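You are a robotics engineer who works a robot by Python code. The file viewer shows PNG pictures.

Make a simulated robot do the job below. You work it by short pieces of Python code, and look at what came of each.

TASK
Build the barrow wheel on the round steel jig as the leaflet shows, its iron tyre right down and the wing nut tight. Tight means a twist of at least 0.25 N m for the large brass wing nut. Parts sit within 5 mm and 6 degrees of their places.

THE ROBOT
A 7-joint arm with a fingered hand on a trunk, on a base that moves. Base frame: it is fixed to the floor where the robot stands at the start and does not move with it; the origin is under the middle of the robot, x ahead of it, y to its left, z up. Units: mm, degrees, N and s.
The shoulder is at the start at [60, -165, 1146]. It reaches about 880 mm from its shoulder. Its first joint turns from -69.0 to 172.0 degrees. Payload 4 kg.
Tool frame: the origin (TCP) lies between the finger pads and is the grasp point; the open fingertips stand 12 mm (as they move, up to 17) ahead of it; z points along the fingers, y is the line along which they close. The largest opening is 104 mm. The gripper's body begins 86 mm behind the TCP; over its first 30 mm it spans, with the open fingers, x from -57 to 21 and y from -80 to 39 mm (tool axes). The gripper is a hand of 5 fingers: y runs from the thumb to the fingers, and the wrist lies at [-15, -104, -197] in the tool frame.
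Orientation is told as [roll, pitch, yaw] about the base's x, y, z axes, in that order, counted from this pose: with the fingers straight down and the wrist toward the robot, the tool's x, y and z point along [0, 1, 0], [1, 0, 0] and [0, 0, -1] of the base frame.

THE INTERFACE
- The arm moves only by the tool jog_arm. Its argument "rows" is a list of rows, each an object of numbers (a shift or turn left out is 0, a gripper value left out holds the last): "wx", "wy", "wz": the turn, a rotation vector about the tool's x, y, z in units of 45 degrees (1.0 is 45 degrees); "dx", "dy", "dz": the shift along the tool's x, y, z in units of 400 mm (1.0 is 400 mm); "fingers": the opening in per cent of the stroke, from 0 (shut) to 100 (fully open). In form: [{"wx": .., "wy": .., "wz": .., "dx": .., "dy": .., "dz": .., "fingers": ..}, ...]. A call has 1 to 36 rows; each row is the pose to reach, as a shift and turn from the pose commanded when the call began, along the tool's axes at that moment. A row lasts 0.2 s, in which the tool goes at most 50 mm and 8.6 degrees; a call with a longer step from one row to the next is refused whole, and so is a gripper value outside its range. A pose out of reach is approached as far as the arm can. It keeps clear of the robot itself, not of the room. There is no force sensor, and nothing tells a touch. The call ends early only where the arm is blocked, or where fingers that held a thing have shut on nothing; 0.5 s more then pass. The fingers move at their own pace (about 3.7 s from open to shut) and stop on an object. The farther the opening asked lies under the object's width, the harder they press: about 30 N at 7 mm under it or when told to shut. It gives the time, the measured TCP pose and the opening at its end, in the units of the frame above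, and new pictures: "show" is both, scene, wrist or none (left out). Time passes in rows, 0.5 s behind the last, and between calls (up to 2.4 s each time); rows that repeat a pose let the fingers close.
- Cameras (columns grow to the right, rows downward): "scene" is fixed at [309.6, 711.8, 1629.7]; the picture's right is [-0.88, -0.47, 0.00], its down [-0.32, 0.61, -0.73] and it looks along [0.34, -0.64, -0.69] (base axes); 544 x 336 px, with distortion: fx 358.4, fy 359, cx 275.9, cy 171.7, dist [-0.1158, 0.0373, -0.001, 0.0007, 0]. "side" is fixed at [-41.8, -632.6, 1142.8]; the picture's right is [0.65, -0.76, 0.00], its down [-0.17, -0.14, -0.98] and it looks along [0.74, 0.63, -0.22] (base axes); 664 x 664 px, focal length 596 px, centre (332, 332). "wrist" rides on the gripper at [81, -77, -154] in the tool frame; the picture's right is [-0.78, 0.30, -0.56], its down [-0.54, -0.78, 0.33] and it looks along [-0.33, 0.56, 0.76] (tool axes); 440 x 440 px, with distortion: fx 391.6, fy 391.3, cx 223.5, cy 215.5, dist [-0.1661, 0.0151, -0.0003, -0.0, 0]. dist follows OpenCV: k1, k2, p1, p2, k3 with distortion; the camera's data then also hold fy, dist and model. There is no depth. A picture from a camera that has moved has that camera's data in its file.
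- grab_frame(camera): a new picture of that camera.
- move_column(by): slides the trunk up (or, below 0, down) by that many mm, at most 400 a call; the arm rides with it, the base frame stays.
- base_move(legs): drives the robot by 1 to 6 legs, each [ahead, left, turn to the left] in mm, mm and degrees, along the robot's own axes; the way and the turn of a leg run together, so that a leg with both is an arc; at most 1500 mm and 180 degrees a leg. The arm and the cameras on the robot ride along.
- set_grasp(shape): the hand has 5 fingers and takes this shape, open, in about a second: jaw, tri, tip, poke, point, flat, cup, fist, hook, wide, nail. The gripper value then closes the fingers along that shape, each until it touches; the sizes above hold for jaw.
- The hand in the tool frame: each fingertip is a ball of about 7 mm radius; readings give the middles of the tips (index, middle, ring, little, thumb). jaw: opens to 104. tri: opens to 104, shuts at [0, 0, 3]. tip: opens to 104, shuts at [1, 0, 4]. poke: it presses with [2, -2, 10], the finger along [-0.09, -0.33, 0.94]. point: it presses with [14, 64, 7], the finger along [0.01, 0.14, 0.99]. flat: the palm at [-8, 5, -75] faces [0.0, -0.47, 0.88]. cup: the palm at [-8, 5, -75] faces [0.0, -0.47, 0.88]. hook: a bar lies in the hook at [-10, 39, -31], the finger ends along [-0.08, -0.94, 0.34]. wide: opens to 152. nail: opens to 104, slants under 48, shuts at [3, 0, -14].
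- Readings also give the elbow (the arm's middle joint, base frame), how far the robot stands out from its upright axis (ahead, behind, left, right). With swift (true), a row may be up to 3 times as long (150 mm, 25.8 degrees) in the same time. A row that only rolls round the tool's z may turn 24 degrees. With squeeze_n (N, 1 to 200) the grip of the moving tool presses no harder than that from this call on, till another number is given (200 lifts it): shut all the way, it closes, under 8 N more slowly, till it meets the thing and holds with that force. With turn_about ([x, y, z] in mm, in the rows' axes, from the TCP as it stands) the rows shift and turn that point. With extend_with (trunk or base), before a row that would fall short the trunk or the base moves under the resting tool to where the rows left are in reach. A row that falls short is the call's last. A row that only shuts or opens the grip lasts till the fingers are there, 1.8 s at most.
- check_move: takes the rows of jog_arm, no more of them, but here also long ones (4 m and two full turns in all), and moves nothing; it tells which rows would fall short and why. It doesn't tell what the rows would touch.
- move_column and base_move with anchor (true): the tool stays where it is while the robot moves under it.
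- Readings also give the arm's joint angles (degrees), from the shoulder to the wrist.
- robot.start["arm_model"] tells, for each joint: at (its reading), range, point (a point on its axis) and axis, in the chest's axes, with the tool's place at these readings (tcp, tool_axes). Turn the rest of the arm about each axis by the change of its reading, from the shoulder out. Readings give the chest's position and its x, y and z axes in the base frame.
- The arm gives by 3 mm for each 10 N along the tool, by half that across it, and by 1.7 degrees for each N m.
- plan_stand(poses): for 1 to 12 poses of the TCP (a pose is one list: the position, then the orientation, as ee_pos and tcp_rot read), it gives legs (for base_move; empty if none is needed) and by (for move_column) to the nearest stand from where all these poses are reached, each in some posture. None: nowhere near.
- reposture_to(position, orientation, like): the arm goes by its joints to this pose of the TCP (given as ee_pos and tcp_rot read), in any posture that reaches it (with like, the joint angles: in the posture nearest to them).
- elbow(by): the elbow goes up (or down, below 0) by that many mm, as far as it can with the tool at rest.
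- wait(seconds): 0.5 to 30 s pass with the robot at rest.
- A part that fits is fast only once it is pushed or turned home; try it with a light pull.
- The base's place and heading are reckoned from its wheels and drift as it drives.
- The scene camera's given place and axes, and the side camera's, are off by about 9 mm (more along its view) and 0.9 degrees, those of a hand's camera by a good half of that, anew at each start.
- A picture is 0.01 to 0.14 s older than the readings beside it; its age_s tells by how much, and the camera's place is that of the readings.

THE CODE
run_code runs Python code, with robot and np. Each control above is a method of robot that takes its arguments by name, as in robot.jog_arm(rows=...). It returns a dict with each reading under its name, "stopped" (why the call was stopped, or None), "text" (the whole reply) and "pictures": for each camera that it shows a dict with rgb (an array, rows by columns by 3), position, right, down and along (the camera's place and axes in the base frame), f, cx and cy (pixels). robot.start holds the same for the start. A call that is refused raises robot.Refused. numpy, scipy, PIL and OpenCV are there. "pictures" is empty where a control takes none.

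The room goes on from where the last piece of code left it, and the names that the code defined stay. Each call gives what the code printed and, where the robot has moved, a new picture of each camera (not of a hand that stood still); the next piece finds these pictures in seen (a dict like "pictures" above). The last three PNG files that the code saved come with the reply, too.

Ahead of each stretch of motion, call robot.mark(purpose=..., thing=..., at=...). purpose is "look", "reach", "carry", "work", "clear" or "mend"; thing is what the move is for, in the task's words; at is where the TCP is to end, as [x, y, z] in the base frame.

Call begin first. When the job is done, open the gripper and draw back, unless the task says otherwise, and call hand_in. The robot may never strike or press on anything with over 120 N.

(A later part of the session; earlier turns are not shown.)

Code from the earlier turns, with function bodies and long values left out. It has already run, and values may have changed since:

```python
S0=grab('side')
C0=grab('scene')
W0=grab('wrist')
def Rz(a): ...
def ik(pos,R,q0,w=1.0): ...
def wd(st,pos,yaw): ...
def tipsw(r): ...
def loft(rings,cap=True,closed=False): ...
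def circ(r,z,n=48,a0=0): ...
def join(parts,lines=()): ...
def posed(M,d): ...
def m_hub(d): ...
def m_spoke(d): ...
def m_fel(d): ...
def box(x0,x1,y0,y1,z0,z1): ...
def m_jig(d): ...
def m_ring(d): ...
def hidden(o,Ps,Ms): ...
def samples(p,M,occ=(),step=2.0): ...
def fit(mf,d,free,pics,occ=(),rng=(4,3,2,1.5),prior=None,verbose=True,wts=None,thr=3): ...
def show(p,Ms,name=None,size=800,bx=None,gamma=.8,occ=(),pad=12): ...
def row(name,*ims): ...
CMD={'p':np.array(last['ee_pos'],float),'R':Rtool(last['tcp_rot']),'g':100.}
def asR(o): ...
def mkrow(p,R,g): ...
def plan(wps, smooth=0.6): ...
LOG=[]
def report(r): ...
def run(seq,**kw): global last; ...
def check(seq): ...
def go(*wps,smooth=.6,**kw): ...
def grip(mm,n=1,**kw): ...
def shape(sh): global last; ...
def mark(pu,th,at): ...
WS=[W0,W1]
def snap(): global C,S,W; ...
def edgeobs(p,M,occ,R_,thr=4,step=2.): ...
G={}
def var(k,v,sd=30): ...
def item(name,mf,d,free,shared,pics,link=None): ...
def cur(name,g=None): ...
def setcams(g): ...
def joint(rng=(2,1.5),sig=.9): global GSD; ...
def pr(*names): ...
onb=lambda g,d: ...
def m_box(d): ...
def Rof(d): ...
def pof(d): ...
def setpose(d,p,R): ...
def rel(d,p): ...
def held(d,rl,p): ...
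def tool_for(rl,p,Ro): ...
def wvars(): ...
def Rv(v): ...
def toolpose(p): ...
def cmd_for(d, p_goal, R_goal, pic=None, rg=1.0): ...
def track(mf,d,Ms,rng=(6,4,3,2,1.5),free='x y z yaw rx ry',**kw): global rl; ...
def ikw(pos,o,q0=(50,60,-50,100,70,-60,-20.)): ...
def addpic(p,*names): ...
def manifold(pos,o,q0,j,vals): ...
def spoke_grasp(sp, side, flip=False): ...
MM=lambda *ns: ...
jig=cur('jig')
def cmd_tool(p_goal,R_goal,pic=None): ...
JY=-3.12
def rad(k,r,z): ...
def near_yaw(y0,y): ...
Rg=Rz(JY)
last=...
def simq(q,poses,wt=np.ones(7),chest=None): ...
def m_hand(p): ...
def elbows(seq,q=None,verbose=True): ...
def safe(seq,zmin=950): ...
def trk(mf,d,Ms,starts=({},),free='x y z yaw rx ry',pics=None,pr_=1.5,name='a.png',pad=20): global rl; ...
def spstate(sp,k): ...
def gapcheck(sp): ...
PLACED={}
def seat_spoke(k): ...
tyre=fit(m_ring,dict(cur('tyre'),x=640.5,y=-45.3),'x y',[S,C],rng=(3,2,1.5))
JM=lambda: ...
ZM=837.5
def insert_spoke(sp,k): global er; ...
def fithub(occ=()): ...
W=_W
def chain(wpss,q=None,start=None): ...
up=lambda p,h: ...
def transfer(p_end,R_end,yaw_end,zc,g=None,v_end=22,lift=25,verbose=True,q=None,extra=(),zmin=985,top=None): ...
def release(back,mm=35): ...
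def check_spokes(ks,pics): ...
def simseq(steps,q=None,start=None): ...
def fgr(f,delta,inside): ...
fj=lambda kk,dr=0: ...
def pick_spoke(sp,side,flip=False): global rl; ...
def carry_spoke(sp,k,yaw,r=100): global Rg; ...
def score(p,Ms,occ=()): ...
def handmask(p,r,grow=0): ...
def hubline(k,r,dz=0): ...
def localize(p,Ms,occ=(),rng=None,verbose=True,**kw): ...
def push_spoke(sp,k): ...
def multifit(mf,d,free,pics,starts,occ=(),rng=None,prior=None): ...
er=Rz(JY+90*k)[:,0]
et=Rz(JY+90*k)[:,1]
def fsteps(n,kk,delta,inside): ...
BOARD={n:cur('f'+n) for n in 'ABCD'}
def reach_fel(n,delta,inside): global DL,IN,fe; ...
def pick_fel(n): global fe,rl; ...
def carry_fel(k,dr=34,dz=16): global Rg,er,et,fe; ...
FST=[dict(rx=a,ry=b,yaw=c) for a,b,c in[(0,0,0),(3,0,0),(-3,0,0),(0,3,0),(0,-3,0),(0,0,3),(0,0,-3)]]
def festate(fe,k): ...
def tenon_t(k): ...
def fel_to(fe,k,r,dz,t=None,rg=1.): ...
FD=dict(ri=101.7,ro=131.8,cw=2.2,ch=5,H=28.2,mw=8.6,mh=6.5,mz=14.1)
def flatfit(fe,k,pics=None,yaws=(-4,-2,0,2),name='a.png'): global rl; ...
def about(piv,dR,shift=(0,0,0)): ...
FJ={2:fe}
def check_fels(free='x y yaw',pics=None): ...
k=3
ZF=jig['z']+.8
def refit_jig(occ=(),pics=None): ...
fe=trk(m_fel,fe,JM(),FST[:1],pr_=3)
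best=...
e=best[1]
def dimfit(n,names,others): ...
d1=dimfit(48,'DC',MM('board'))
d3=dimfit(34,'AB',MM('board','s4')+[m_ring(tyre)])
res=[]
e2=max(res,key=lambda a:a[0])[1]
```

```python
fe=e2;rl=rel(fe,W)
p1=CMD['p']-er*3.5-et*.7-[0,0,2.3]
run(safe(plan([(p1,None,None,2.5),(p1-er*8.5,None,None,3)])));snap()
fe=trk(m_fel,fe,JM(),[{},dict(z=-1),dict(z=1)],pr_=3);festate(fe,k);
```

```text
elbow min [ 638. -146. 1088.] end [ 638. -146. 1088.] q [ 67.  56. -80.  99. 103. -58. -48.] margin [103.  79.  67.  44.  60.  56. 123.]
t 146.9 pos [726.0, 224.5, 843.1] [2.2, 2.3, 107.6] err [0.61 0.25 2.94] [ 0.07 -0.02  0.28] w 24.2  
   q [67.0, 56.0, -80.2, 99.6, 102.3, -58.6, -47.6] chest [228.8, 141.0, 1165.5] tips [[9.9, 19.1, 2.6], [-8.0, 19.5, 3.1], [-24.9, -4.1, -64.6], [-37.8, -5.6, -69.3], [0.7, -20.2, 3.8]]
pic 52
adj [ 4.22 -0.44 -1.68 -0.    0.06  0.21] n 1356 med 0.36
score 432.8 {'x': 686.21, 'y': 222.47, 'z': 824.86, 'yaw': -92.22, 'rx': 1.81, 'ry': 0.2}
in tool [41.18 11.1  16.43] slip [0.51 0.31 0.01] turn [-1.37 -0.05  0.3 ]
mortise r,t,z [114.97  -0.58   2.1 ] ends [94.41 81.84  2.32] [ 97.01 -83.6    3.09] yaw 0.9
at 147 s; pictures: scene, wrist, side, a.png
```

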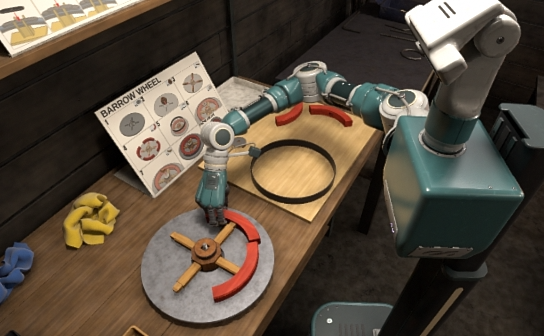

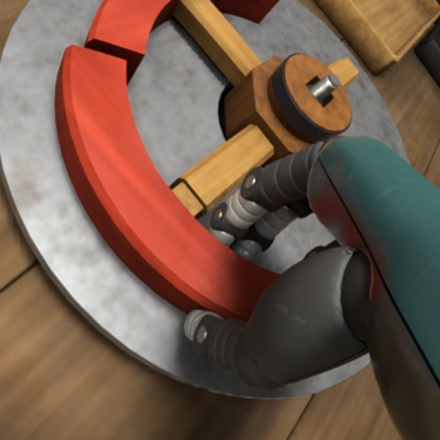

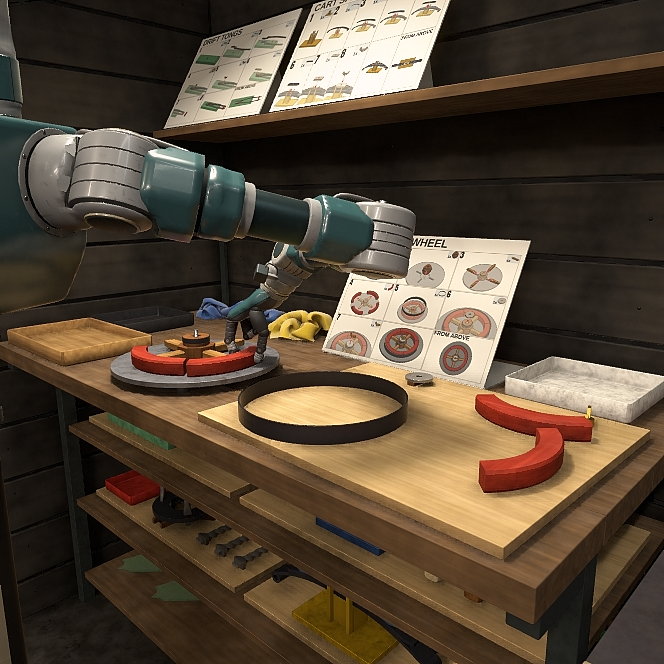

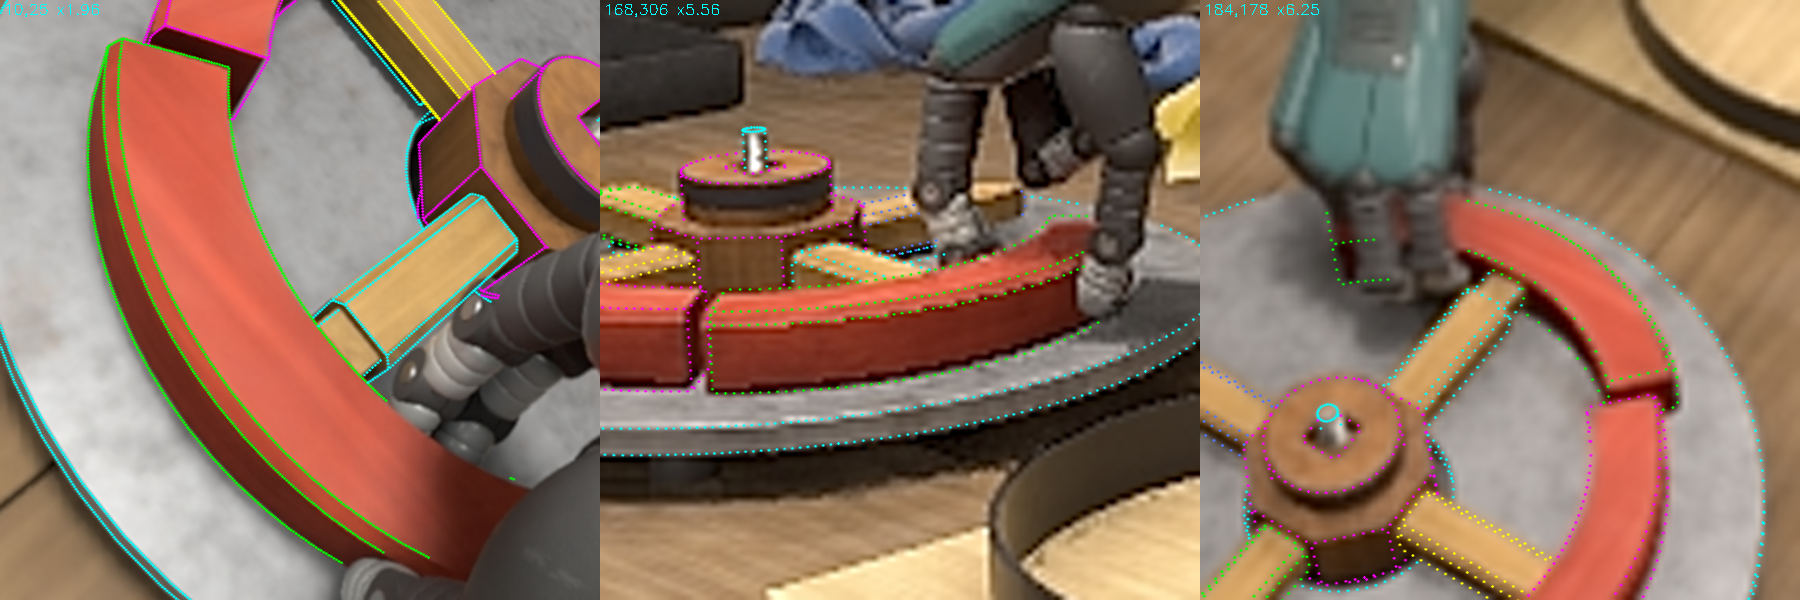

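```python
def flatfit(fe,k,pics=None,yaws=(-3,-1.5,0,1.5,3),name='a.png'):
    global rl
    fe=dict(fe,**FD,z=ZF,rx=0,ry=0)
    fe=multifit(m_fel,fe,'x y yaw',pics or[W,S,C],[dict(yaw=a,x=er[0]*b,y=er[1]*b) for a in yaws for b in(0,2)],JM(),prior=dict(x=3,y=3));rl=rel(fe,W);festate(fe,k)
    row(name,*[show(p,[m_fel(fe)]+JM(),size=600) for p in(W,S,C)]);return fe
def push_fel(fe,k,over=3,pre=1.2,dt=None,dz=0):
    m=festate(fe,k);yw=(fe['yaw']-JY-90*k+180)%360-180;dt=-m[1] if dt is None else dt
    p1,R1=about(rad(k,m[0],ZM),Rz(-yw-np.sign(DL)*pre),-er*(m[0]-101.3+over)+et*dt+[0,0,dz])
    mark('work','felloe',p1+er*over)
    run(safe(plan([(p1,R1,None,3.5)])));snap();W['adj']=WS[-2]['adj'].copy()
    fe=setpose(fe,rad(k,114.6,ZF),Rg);localize(W,JM(),[m_fel(fe)]);return flatfit(fe,k)
fe=push_fel(fe,k)
```

```text
mortise r,t,z [114.97  -0.58   2.1 ] ends [94.41 81.84  2.32] [ 97.01 -83.6    3.09] yaw 0.9
elbow min [ 642. -137. 1086.] end [ 642. -137. 1086.] q [ 67.  54. -81.  99. 101. -57. -44.] margin [103.  77.  66.  45.  61.  56. 124.]
t 148.8 pos [726.9, 238.4, 840.9] [2.3, 2.4, 105.5] err [ 0.43 -0.93  0.74] [-0.05  0.05  0.28] w 23.3  
   q [67.3, 54.1, -80.4, 99.1, 100.4, -57.8, -43.8] chest [230.6, 139.3, 1166.7] tips [[8.9, 18.1, 3.1], [-9.0, 18.0, 2.9], [-24.9, -4.1, -64.6], [-37.8, -5.6, -69.3], [1.6, -20.8, 2.7]]
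pic 53
adj [ 4.15 -0.5  -2.02  0.02 -0.09  0.21] n 1290 med 0.23
score 427.3 {'x': 686.69, 'y': 235.01, 'yaw': -94.63}
mortise r,t,z [102.42  -0.23   0.8 ] ends [85.34 82.98  0.8 ] [ 80.97 -82.43   0.8 ] yaw -1.51
at 149 s; pictures: scene, wrist, side, a.png
```

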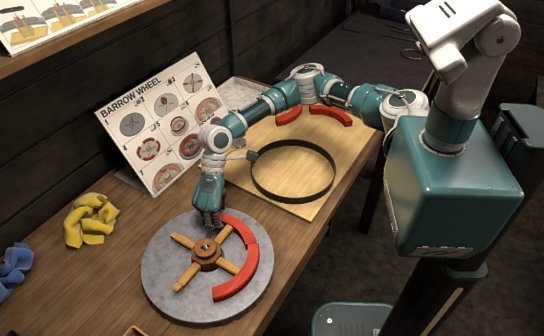

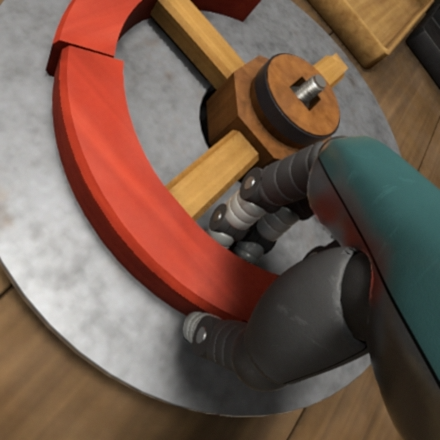

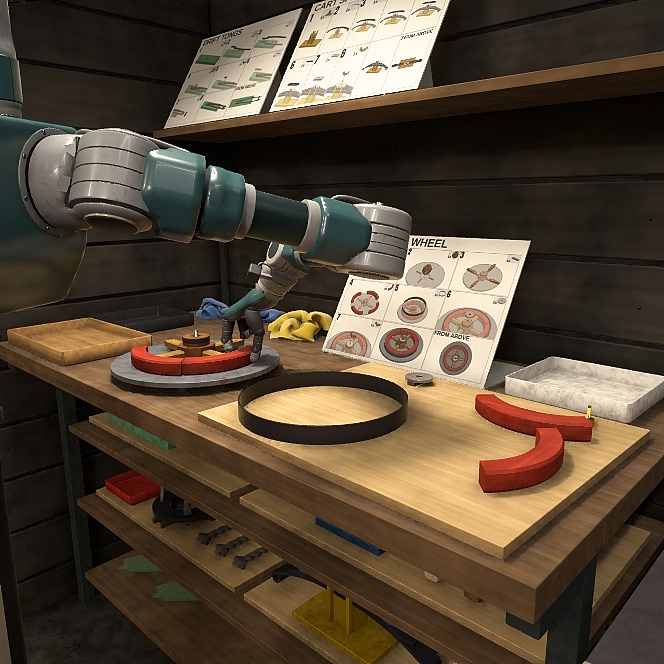

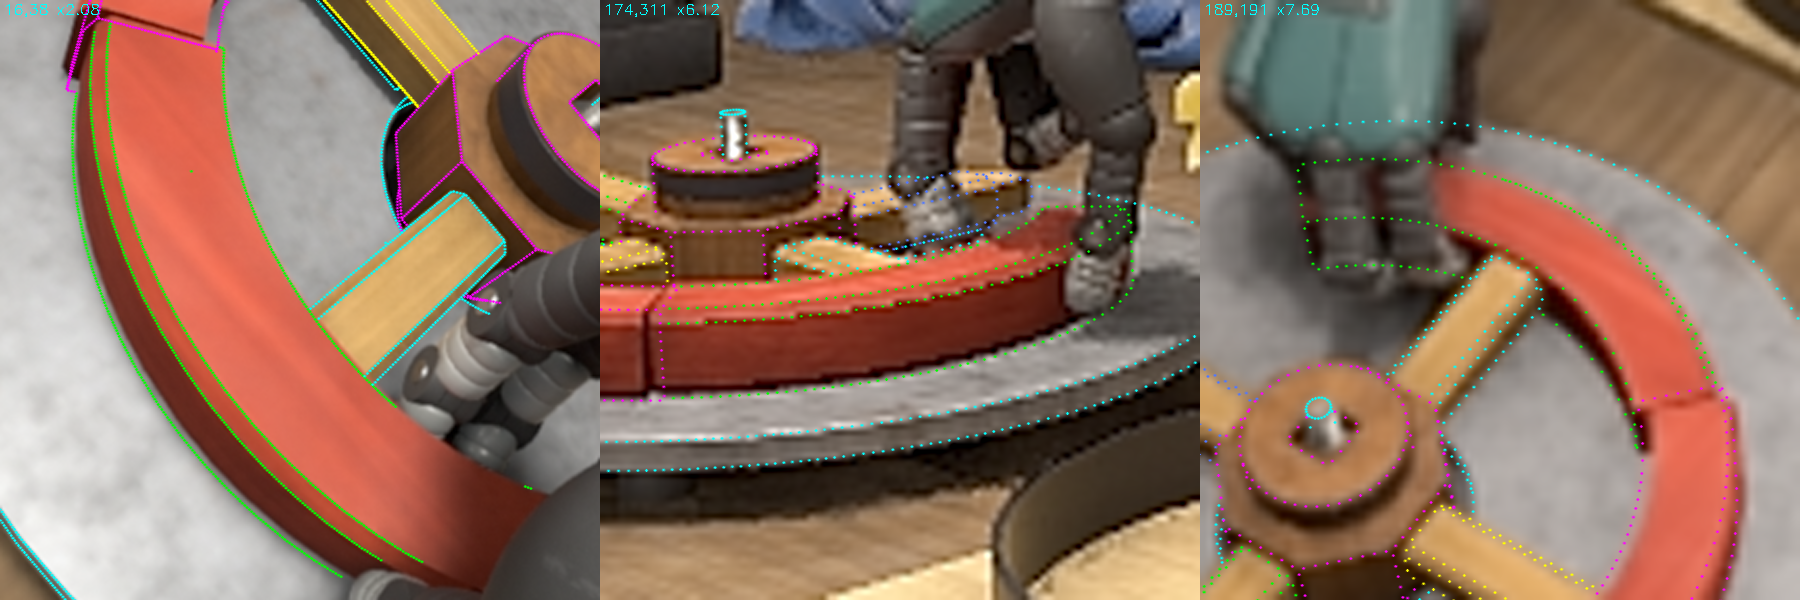

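```python
def m_fel(d):
    ri,ro,H=d['ri'],d['ro'],d['H'];rm=115
    pr=np.array([[ri,0,0],[ro-d['cw'],0,0],[ro,0,d['ch']],[ro,0,H-d['ch']],[ro-d['cw'],0,H],[ri,0,H]])
    rings=[pr@Rz(a).T-[rm,0,0] for a in np.linspace(-d['ha'],d['ha'],25)]
    x=np.sqrt(ri**2-81)-rm-.1
    return posed(join([loft(rings)],[[[x,-d['mw'],d['mz']-d['mh']],[x,d['mw'],d['mz']-d['mh']],[x,d['mw'],d['mz']+d['mh']],[x,-d['mw'],d['mz']+d['mh']]]]),d)
FD.update(H=28,ro=131.5);ZF=jig['z']+.4
for f in list(BOARD.values())+list(FJ.values()): f.update(FD)
FJ[2]=multifit(m_fel,dict(FJ[2],z=ZF),'x y yaw',[W,S,C],[dict(yaw=-a,y=b) for a in(1,2,3) for b in(0,1.5,3)],JM()[:6]+[m_fel(fe)]);PLACED['f2']=m_fel(FJ[2]);festate(FJ[2],2)
refit_jig([m_fel(fe)]);fe=flatfit(fe,k,yaws=(0,))
p1,R1=about(rad(k,102,ZM),Rz(.5),-er*1.8)
go((p1,R1,None,2));snap();W['adj']=WS[-2]['adj'].copy();localize(W,JM(),[m_fel(fe)]);refit_jig([m_fel(fe)]);fe=flatfit(fe,k,yaws=(0,1,2))
```

```text
score 243.0 {'x': 577.54, 'y': 356.52, 'yaw': 175.23}
mortise r,t,z [103.18   0.4    0.4 ] ends [86.3  83.65  0.4 ] [ 81.55 -81.75   0.4 ] yaw -1.65
{'x': 694.2, 'y': 350.53, 'yaw': -3.08} n 570 med 0.13
0 centre r,t,z [68.64 -0.18  0.  ] inner tip [16.34 -0.08  0.  ] outer tip [120.94  -0.29   0.  ]
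1 centre r,t,z [69.55 -0.92  0.  ] inner tip [17.26  0.15  0.  ] outer tip [121.84  -1.99   0.  ]
2 centre r,t,z [68.61  0.4   0.  ] inner tip [16.31  0.51  0.  ] outer tip [120.91   0.29   0.  ]
3 centre r,t,z [68.49  0.12  0.  ] inner tip [16.2   0.51  0.  ] outer tip [120.79  -0.28   0.  ]
2 mortise r,t,z [103.16   0.36   0.4 ] ends [86.3  83.62  0.4 ] [ 81.49 -81.77   0.4 ] yaw -1.66
adj [ 3.98 -0.41 -1.99 -0.   -0.12  0.18] n 1402 med 0.14
score 560.7 {'x': 686.62, 'y': 235.32, 'yaw': -94.67}
mortise r,t,z [102.11  -0.32   0.4 ] ends [85.09 82.9   0.4 ] [ 80.62 -82.5    0.4 ] yaw -1.55
t 150.0 pos [727.6, 239.2, 841.0] [2.2, 2.4, 105.9] err [ 0.95 -2.3   0.84] [-0.03 -0.05  0.18] w 23.3  
   q [67.2, 53.8, -80.3, 98.7, 100.6, -57.9, -44.3] chest [230.6, 139.2, 1166.7] tips [[8.6, 16.9, 3.2], [-9.0, 18.0, 2.9], [-24.9, -4.1, -64.6], [-37.8, -5.6, -69.3], [0.9, -20.6, 2.9]]
pic 54
adj [ 3.76  0.58 -2.67  0.04 -0.23  0.08] n 1359 med 0.18
{'x': 694.14, 'y': 350.47, 'yaw': -3.2} n 574 med 0.14
0 centre r,t,z [68.59 -0.22  0.  ] inner tip [16.29 -0.16  0.  ] outer tip [120.89  -0.29   0.  ]
1 centre r,t,z [69.53 -1.01  0.  ] inner tip [17.24  0.2   0.  ] outer tip [121.81  -2.21   0.  ]
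2 centre r,t,z [68.48  0.38  0.  ] inner tip [16.18  0.56  0.  ] outer tip [120.78   0.21   0.  ]
3 centre r,t,z [68.52  0.13  0.  ] inner tip [16.22  0.14  0.  ] outer tip [120.82   0.11   0.  ]
2 mortise r,t,z [103.1    0.32   0.4 ] ends [86.41 83.61  0.4 ] [ 81.27 -81.77   0.4 ] yaw -1.78
adj [ 3.79  0.57 -2.67  0.04 -0.22  0.08] n 1356 med 0.14
score 565.0 {'x': 687.12, 'y': 235.5, 'yaw': -93.32}
mortise r,t,z [101.89  -0.13   0.4 ] ends [82.91 82.67  0.4 ] [ 82.34 -82.79   0.4 ] yaw -0.2
at 150 s; pictures: scene, wrist, side, a.png
```

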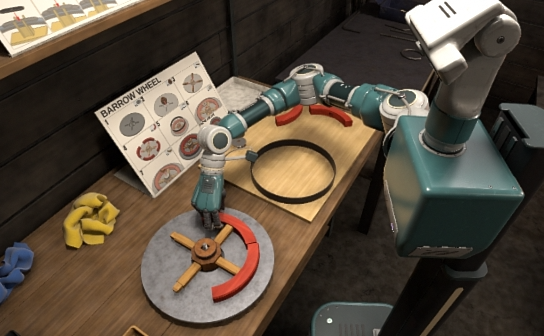

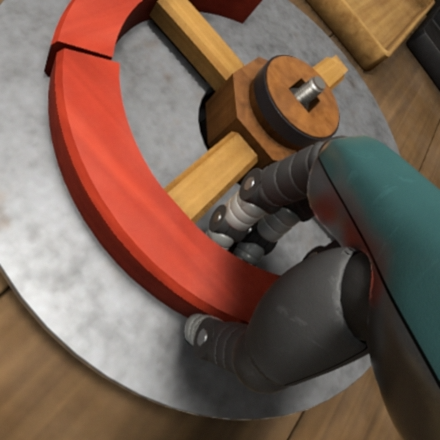

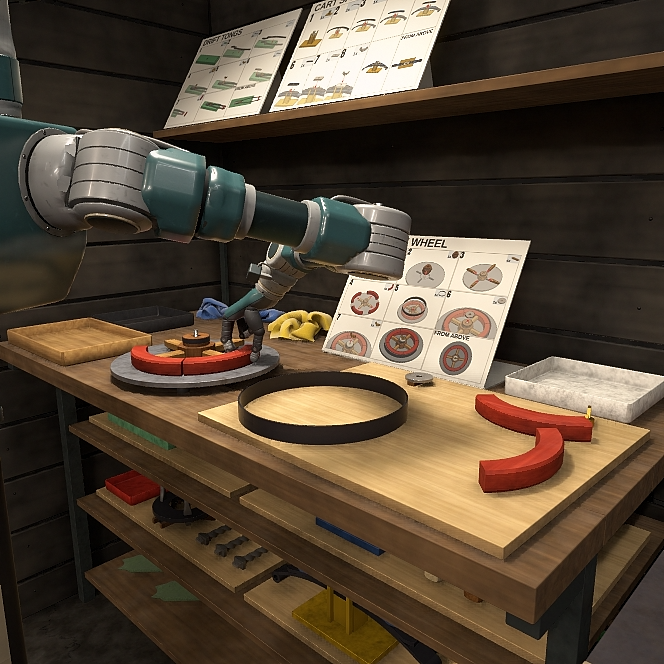

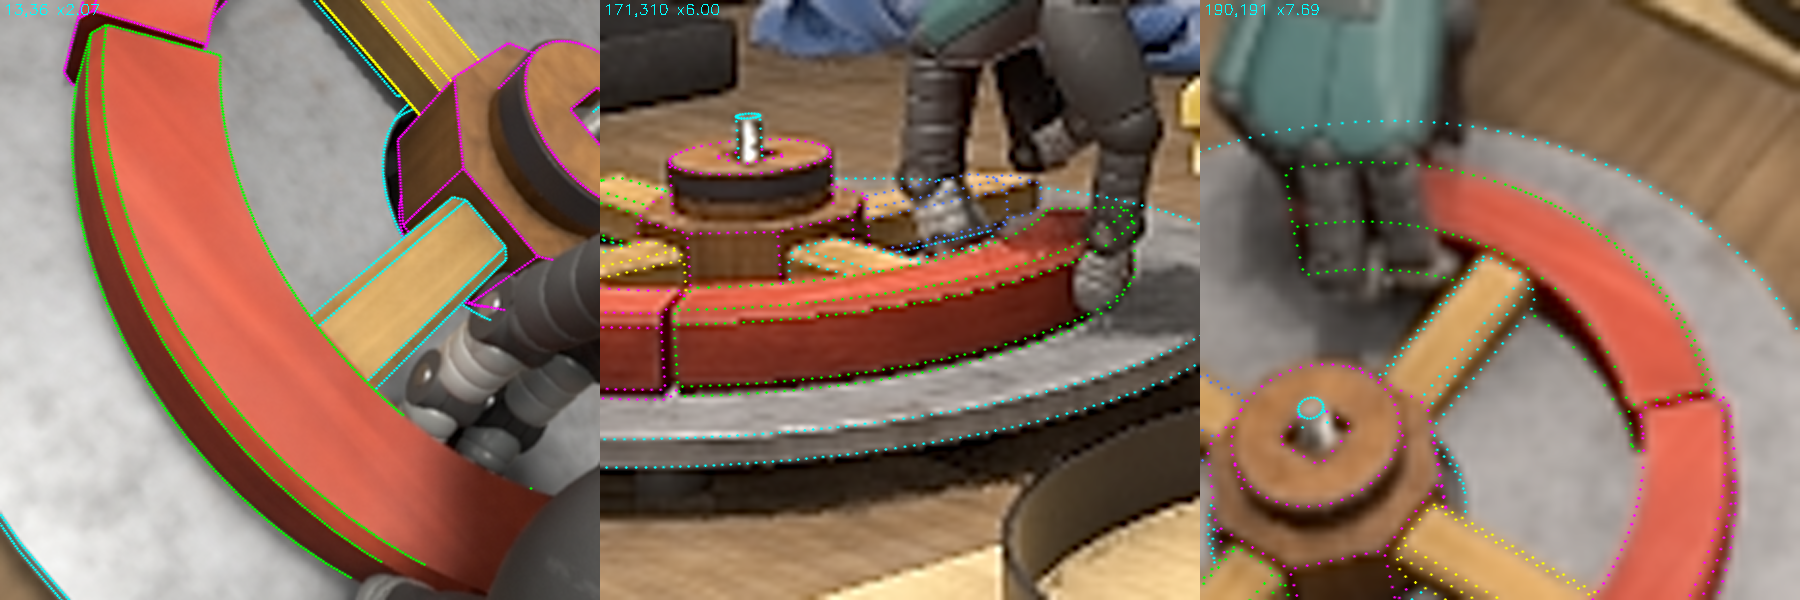

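```python
FJ[3]=fe;PLACED['f3']=m_fel(fe)
mark('clear','felloe',up(CMD['p'],60));grip(43)
reach_fel('B',-16,True);print(last['elbow'])
refit_jig(pics=[C])
```

```text
t 151.5 pos [727.3, 240.6, 841.4] [2.3, 2.3, 105.7] err [ 0.65 -0.9   1.24] [ 0.04  0.07 -0.02] w 43.0  
   q [67.2, 53.7, -80.3, 98.7, 100.5, -57.7, -44.0] chest [230.5, 140.4, 1166.3] tips [[9.4, 28.0, 4.7], [-8.8, 27.7, 3.6], [-25.0, -6.2, -57.6], [-35.9, -8.2, -63.9], [-0.4, -30.6, 3.2]]
{'x': 639.65, 'y': -400.3, 'yaw': -94.9} n 500 med 0.13
path: rows 34 bow 70 f [0.33 0.67] elbow z 1087 q [  73.  117. -107.  103.   59.  -80.  133.] margin [97. 25. 40. 12. 61. 25. 39.]
elbow min [ 645. -136. 1087.] end [ 346. -318. 1209.] q [ 73. 120. -99. 106.  61. -86. 129.] margin [97. 25. 48. 12. 61. 25. 43.]
t 159.5 pos [610.8, -396.1, 876.3] [-0.2, -0.1, -110.7] err [ 0.16 -3.89  1.84] [-0.02  0.22  0.26] w 43.0  
   q [73.5, 120.5, -98.7, 106.6, 60.4, -87.4, 128.4] chest [228.0, 137.3, 1166.7] tips [[8.6, 28.3, 4.0], [-8.8, 27.7, 3.6], [-25.0, -6.8, -55.9], [-35.8, -8.0, -61.3], [-0.4, -30.6, 3.2]]
pic 55
adj [-2.02 -0.92  0.23 -0.18  0.16 -0.02] n 411 med 0.25
{'x': 639.56, 'y': -400.57, 'yaw': -95.27} n 604 med 0.22
[ -0.83   2.58 -46.89]
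[341.2, -319.2, 1207.3]
{'x': 694.28, 'y': 350.24, 'yaw': -6.1} n 160 med 0.48
0 centre r,t,z [68.53 -0.24  0.  ] inner tip [16.23 -0.17  0.  ] outer tip [120.83  -0.31   0.  ]
1 centre r,t,z [69.54 -1.51  0.  ] inner tip [17.27  0.3   0.  ] outer tip [121.81  -3.32   0.  ]
2 centre r,t,z [68.56 -0.28  0.  ] inner tip [16.26  0.1   0.  ] outer tip [120.86  -0.65   0.  ]
3 centre r,t,z [68.57 -0.36  0.  ] inner tip [16.27 -0.58  0.  ] outer tip [120.87  -0.13   0.  ]
2 mortise r,t,z [103.11  -0.5    0.4 ] ends [87.05 82.91  0.4 ] [ 80.67 -82.43   0.4 ] yaw -2.21
3 mortise r,t,z [101.93  -0.92   0.4 ] ends [79.66 81.06  0.4 ] [ 85.68 -84.3    0.4 ] yaw 2.08
at 159 s; pictures: scene, wrist, side, a.png
```

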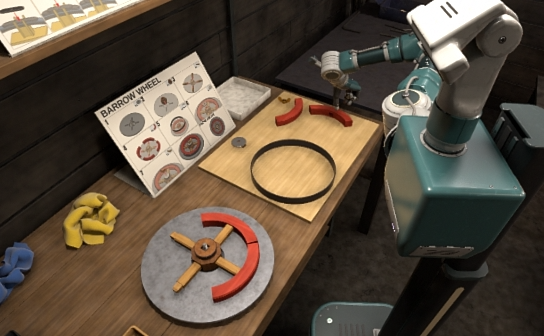

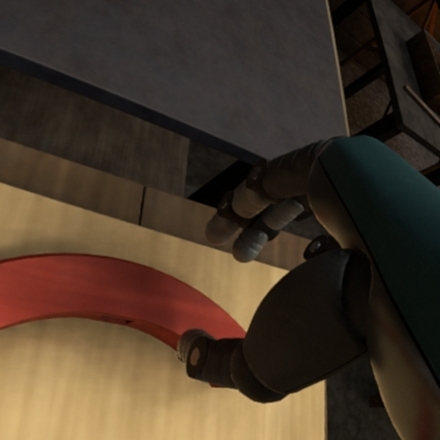

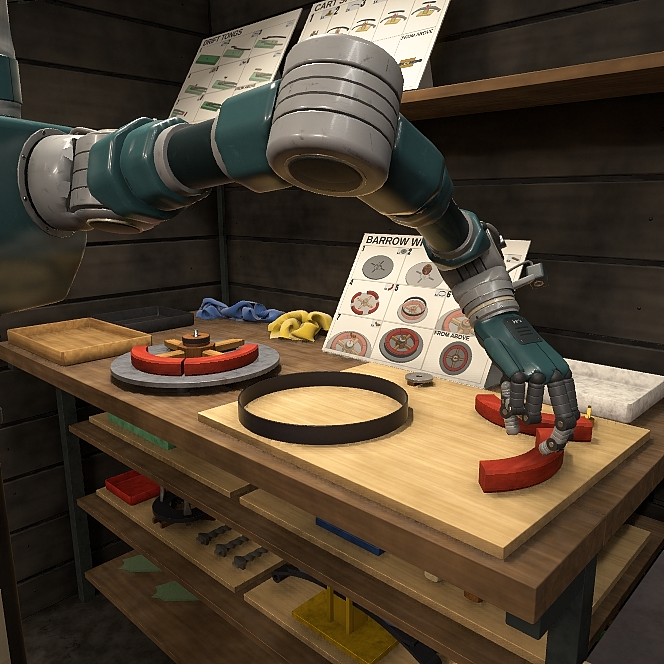

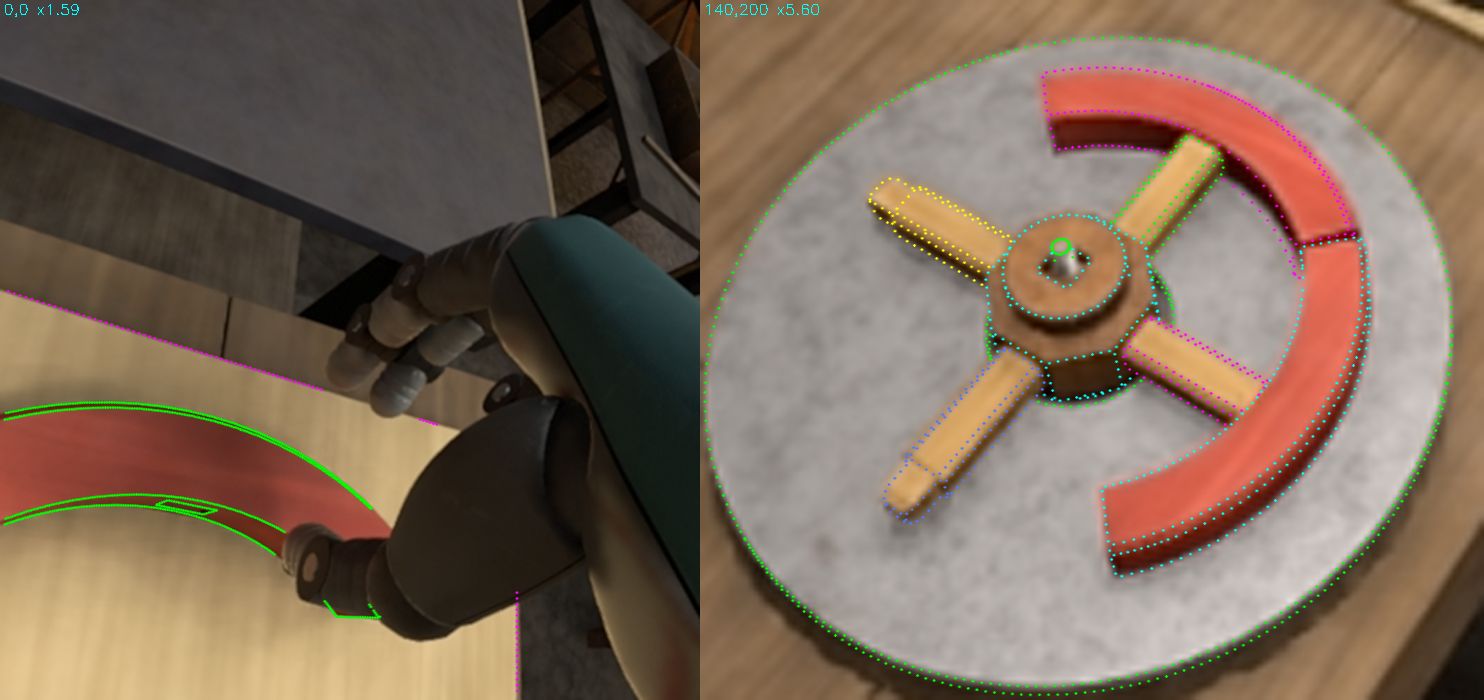

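```python
G['hubJ.x'],G['hubJ.y'],G['hubJ.yaw']=694.14,350.47,-3.2
pick_fel('B');assert 18<last['gripper_width']<30;assert abs(rl[0][2]-17)<4
k=1;carry_fel(k,dz=22);print(last['elbow'])
fe=trk(m_fel,fe,JM(),FST,pr_=3);festate(fe,k);
```

```text
elbow min [ 365. -322. 1197.] end [ 365. -322. 1197.] q [  74.  116. -107.  104.   59.  -81.  134.] margin [ 96.  27.  40.  38. 104.  28.  38.]
t 161.0 pos [610.1, -389.8, 830.4] [0.0, 0.3, -110.9] err [-1.13 -1.26  2.33] [0.13 0.28 0.1 ] w 43.0  
   q [72.9, 116.8, -106.0, 105.0, 58.9, -81.2, 134.2] chest [228.2, 137.3, 1166.7] tips [[8.6, 28.3, 4.0], [-8.8, 27.7, 3.6], [-25.0, -6.8, -55.9], [-35.8, -8.0, -61.3], [-0.4, -30.6, 3.2]]
t 162.3 pos [611.1, -390.5, 828.9] [0.0, 0.3, -110.9] err [-0.13 -1.96  0.83] [0.13 0.28 0.1 ] w 20.9  
   q [72.9, 116.7, -106.2, 104.9, 58.8, -81.0, 134.3] chest [228.1, 137.2, 1166.7] tips [[8.7, 17.0, 4.3], [-7.7, 17.7, 4.1], [-25.2, -7.2, -59.9], [-34.6, -8.6, -67.7], [-0.2, -20.8, 2.8]]
pic 56
{'x': 640.96, 'y': -398.86, 'yaw': -95.04} n 323 med 0.14
adj [-3.94 -0.86 -2.25 -0.36 -0.01 -0.17] n 410 med 0.31
[35.16 -5.42 15.02]
path: rows 32 bow 70 f [0.33 0.67] elbow z 1082 q [ 75.  18. -86.  79.  65. -51.  19.] margin [90. 25. 41. 10. 96. 18. 38.]
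elbow min [ 675.   72. 1082.] end [ 675.   72. 1082.] q [ 75.  18. -86.  79.  65. -51.  19.] margin [90. 25. 41. 10. 96. 18. 38.]
Traceback (most recent call last):
  File "code83", line 4, in <module>
    k=1;carry_fel(k,dz=22);print(last['elbow'])
        ~~~~~~~~~^^^^^^^^^
  File "code65", line 17, in carry_fel
    seq,_=transfer(p1,R1,yaw,925);safe(seq)
                                  ~~~~^^^^^
  File "code36", line 17, in safe
    assert z>zmin and 'every row' in t,(z,t)
           ^^^^^^^^^^^^^^^^^^^^^^^^^^^
AssertionError: (np.float64(1082.2326066053581), 'would fall short: row 29, 30, 31, 32 (row 29: joint 2, 6 at its end (1 is at the shoulder); short by 12.0 mm and 218.0 degrees; another posture of the arm reaches the last pose; with extend_with the robot looks for a place from which the rows are in reach)')
at 162 s; pictures: scene, wrist, side, a.png
```

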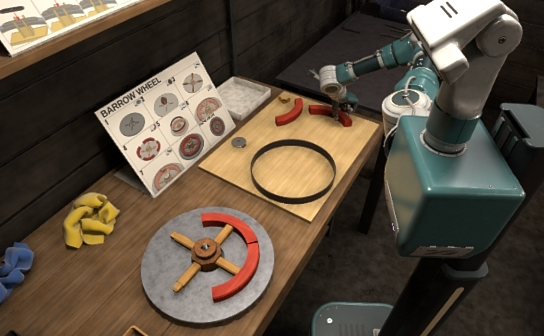

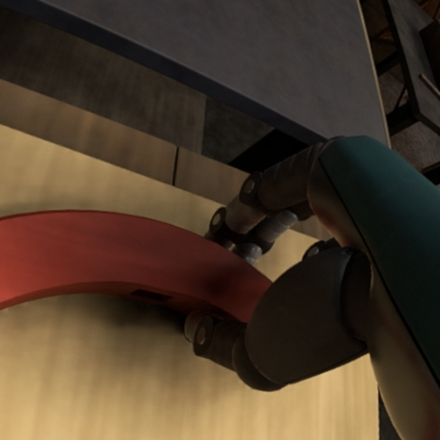

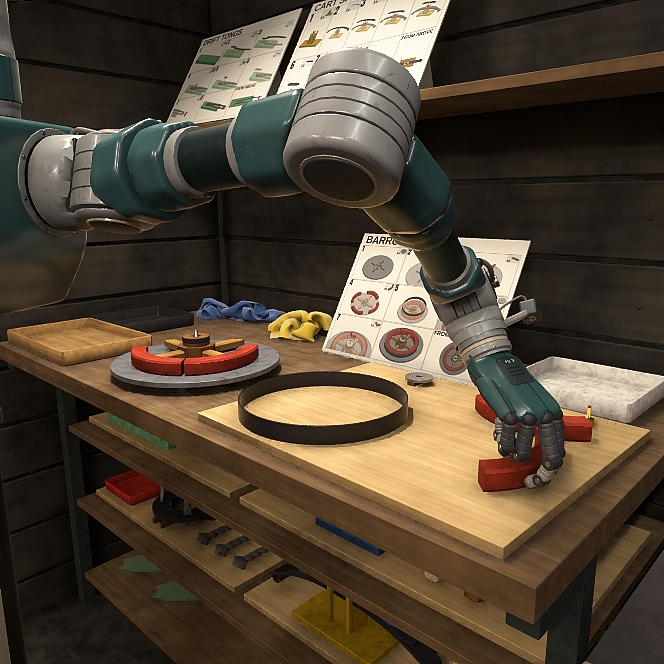

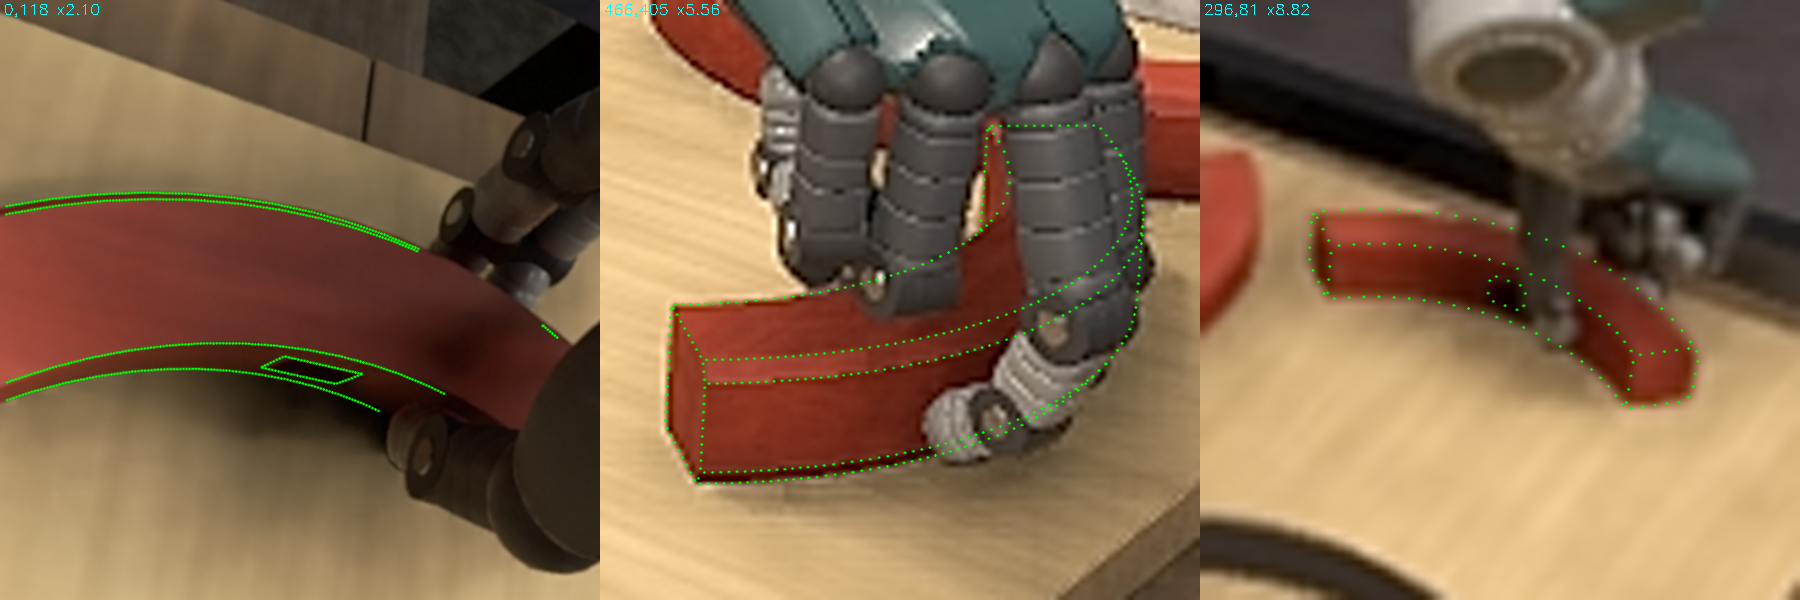

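```python
def mkrows(seq):
    rows=[mkrow(*q) for q in seq];prev=np.zeros(3)
    for r in rows:
        w=np.array([r['wx'],r['wy'],r['wz']]);n=np.linalg.norm(w)
        if n>1e-6:
            w2=w-w/n*8
            if np.linalg.norm(w2-prev)<np.linalg.norm(w-prev): w=w2
        r['wx'],r['wy'],r['wz']=map(float,w);prev=w
    return rows
def run(seq,**kw):
    global last
    for i in range(0,len(seq),36):
        part=seq[i:i+36]
        r=robot.jog_arm(rows=mkrows(part),**kw);last=r
        CMD['p'],CMD['R']=np.array(part[-1][0]),np.array(part[-1][1])
        LOG.append((CMD['p'].copy(),CMD['R'].copy(),r));report(r)
        if r['stopped'] or 'short' in r['text']: print(r['text']);raise RuntimeError('stopped')
    return r
def safe(seq,zmin=950):
    z,q,mg=elbows(seq);idx=np.unique(np.round(np.linspace(0,len(seq)-1,min(36,len(seq)))).astype(int))
    t=robot.check_move(rows=mkrows([seq[i] for i in idx]))['text'].split('\n')[0]
    assert z>zmin and 'every row' in t,(z,t)
    return seq
k=1;carry_fel(k,dz=22);print(last['elbow'])
fe=trk(m_fel,fe,JM(),FST,pr_=3);festate(fe,k);
```

```text
path: rows 32 bow 70 f [0.33 0.67] elbow z 1082 q [ 75.  18. -86.  79.  65. -51.  19.] margin [90. 25. 41. 10. 96. 18. 38.]
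elbow min [ 675.   72. 1082.] end [ 675.   72. 1082.] q [ 75.  18. -86.  79.  65. -51.  19.] margin [90. 25. 41. 10. 96. 18. 38.]
t 169.8 pos [734.9, 493.8, 859.4] [0.4, 0.4, 71.0] err [-0.44  1.32 -1.13] [-0.08  0.13  0.08] w 20.2  
   q [75.4, 18.3, -86.7, 80.1, 64.7, -51.3, 20.4] chest [230.4, 142.7, 1167.4] tips [[8.7, 17.0, 4.3], [-9.0, 17.9, 4.0], [-24.5, -3.9, -64.3], [-37.5, -6.0, -70.9], [1.2, -20.1, 3.0]]
pic 57
[674.6, 71.4, 1087.1]
adj [ 1.48  3.57 -0.73  0.08 -0.11 -0.08] n 229 med 0.24
score 298.5 {'x': 704.84, 'y': 503.19, 'z': 844.06, 'yaw': 85.81, 'rx': -0.51, 'ry': -2.33}
in tool [33.29 -4.73 15.65] slip [-1.87  0.7   0.62] turn [-0.53 -2.5   1.08]
mortise r,t,z [140.36  -2.7   20.96] ends [122.64  80.31  17.67] [119.55 -84.99  24.48] yaw -1.07
at 170 s; pictures: scene, wrist, side, a.png
```

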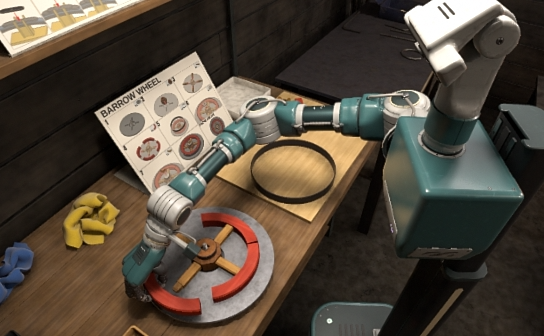

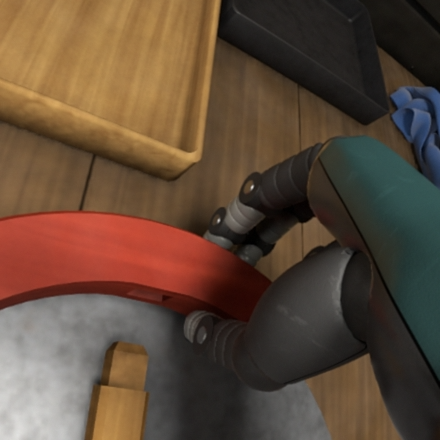

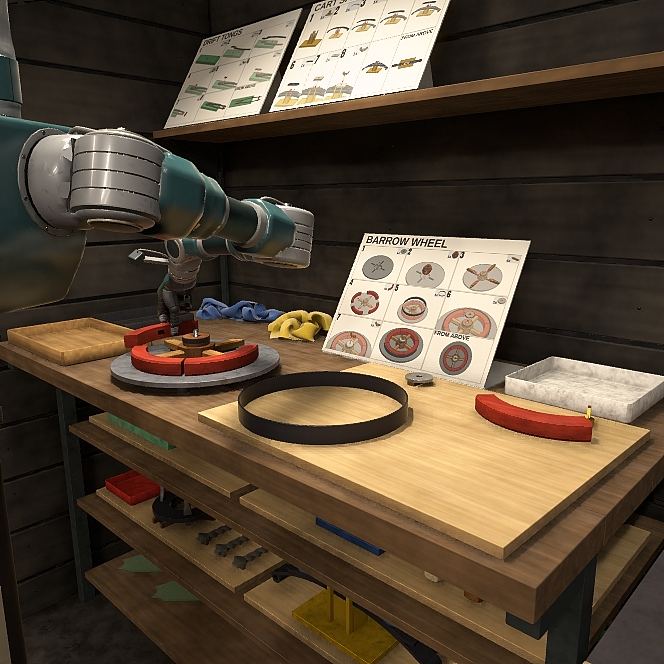

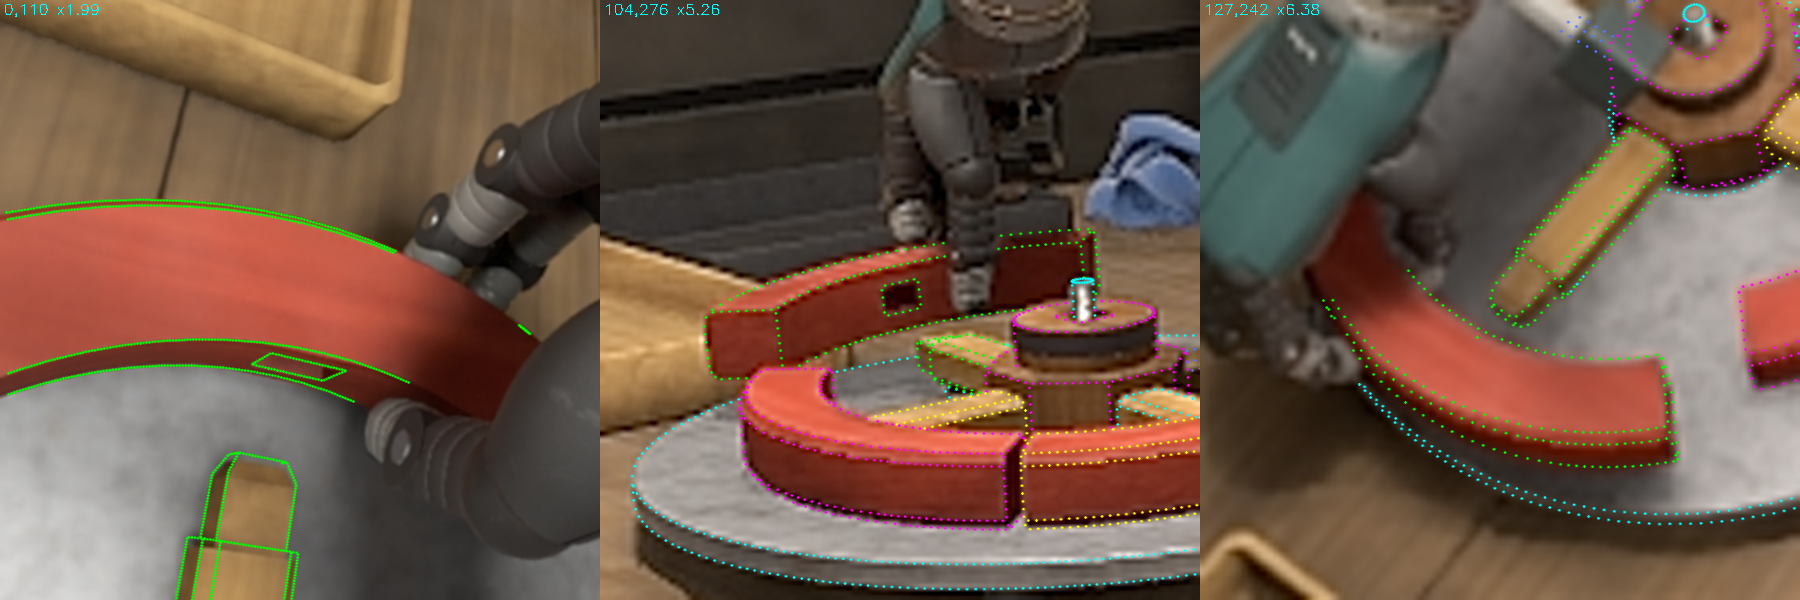

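```python
p1,R1=fel_to(fe,k,127.5,2.6)
run(safe(plan([(p1+er*2+[0,0,4],R1,None,10),(p1,R1,None,4)])));snap()
fe=trk(m_fel,fe,JM(),FST[:1],pr_=3);festate(fe,k);print('tenon t',tenon_t(k))
```

```text
elbow min [ 677.   60. 1073.] end [ 677.   60. 1073.] q [ 73.  21. -86.  80.  68. -49.  16.] margin [ 95.  42.  60.  63.  96.  64. 152.]
t 171.0 pos [735.6, 480.2, 841.3] [2.6, 0.4, 72.0] err [-0.04  0.07  0.47] [ 0.13 -0.12 -0.02] w 20.2  
   q [73.0, 20.3, -86.2, 79.7, 67.6, -48.9, 16.1] chest [230.5, 142.5, 1167.4] tips [[8.7, 17.0, 4.3], [-9.0, 17.9, 4.0], [-24.5, -3.9, -64.3], [-37.5, -6.0, -70.9], [1.2, -20.1, 3.0]]
pic 58
adj [ 3.67  4.8  -1.8   0.12 -0.08 -0.4 ] n 458 med 0.13
score 290.5 {'x': 706.04, 'y': 490.59, 'z': 825.44, 'yaw': 86.84, 'rx': 0.27, 'ry': -0.05}
in tool [33.67 -4.97 15.03] slip [ 0.39 -0.24 -0.61] turn [-0.07  0.09 -0.23]
mortise r,t,z [127.84  -4.83   2.21] ends [108.63  77.92   2.06] [108.52 -87.55   2.17] yaw -0.04
tenon t -3.235630818707399
at 171 s; pictures: scene, wrist, side, a.png
```

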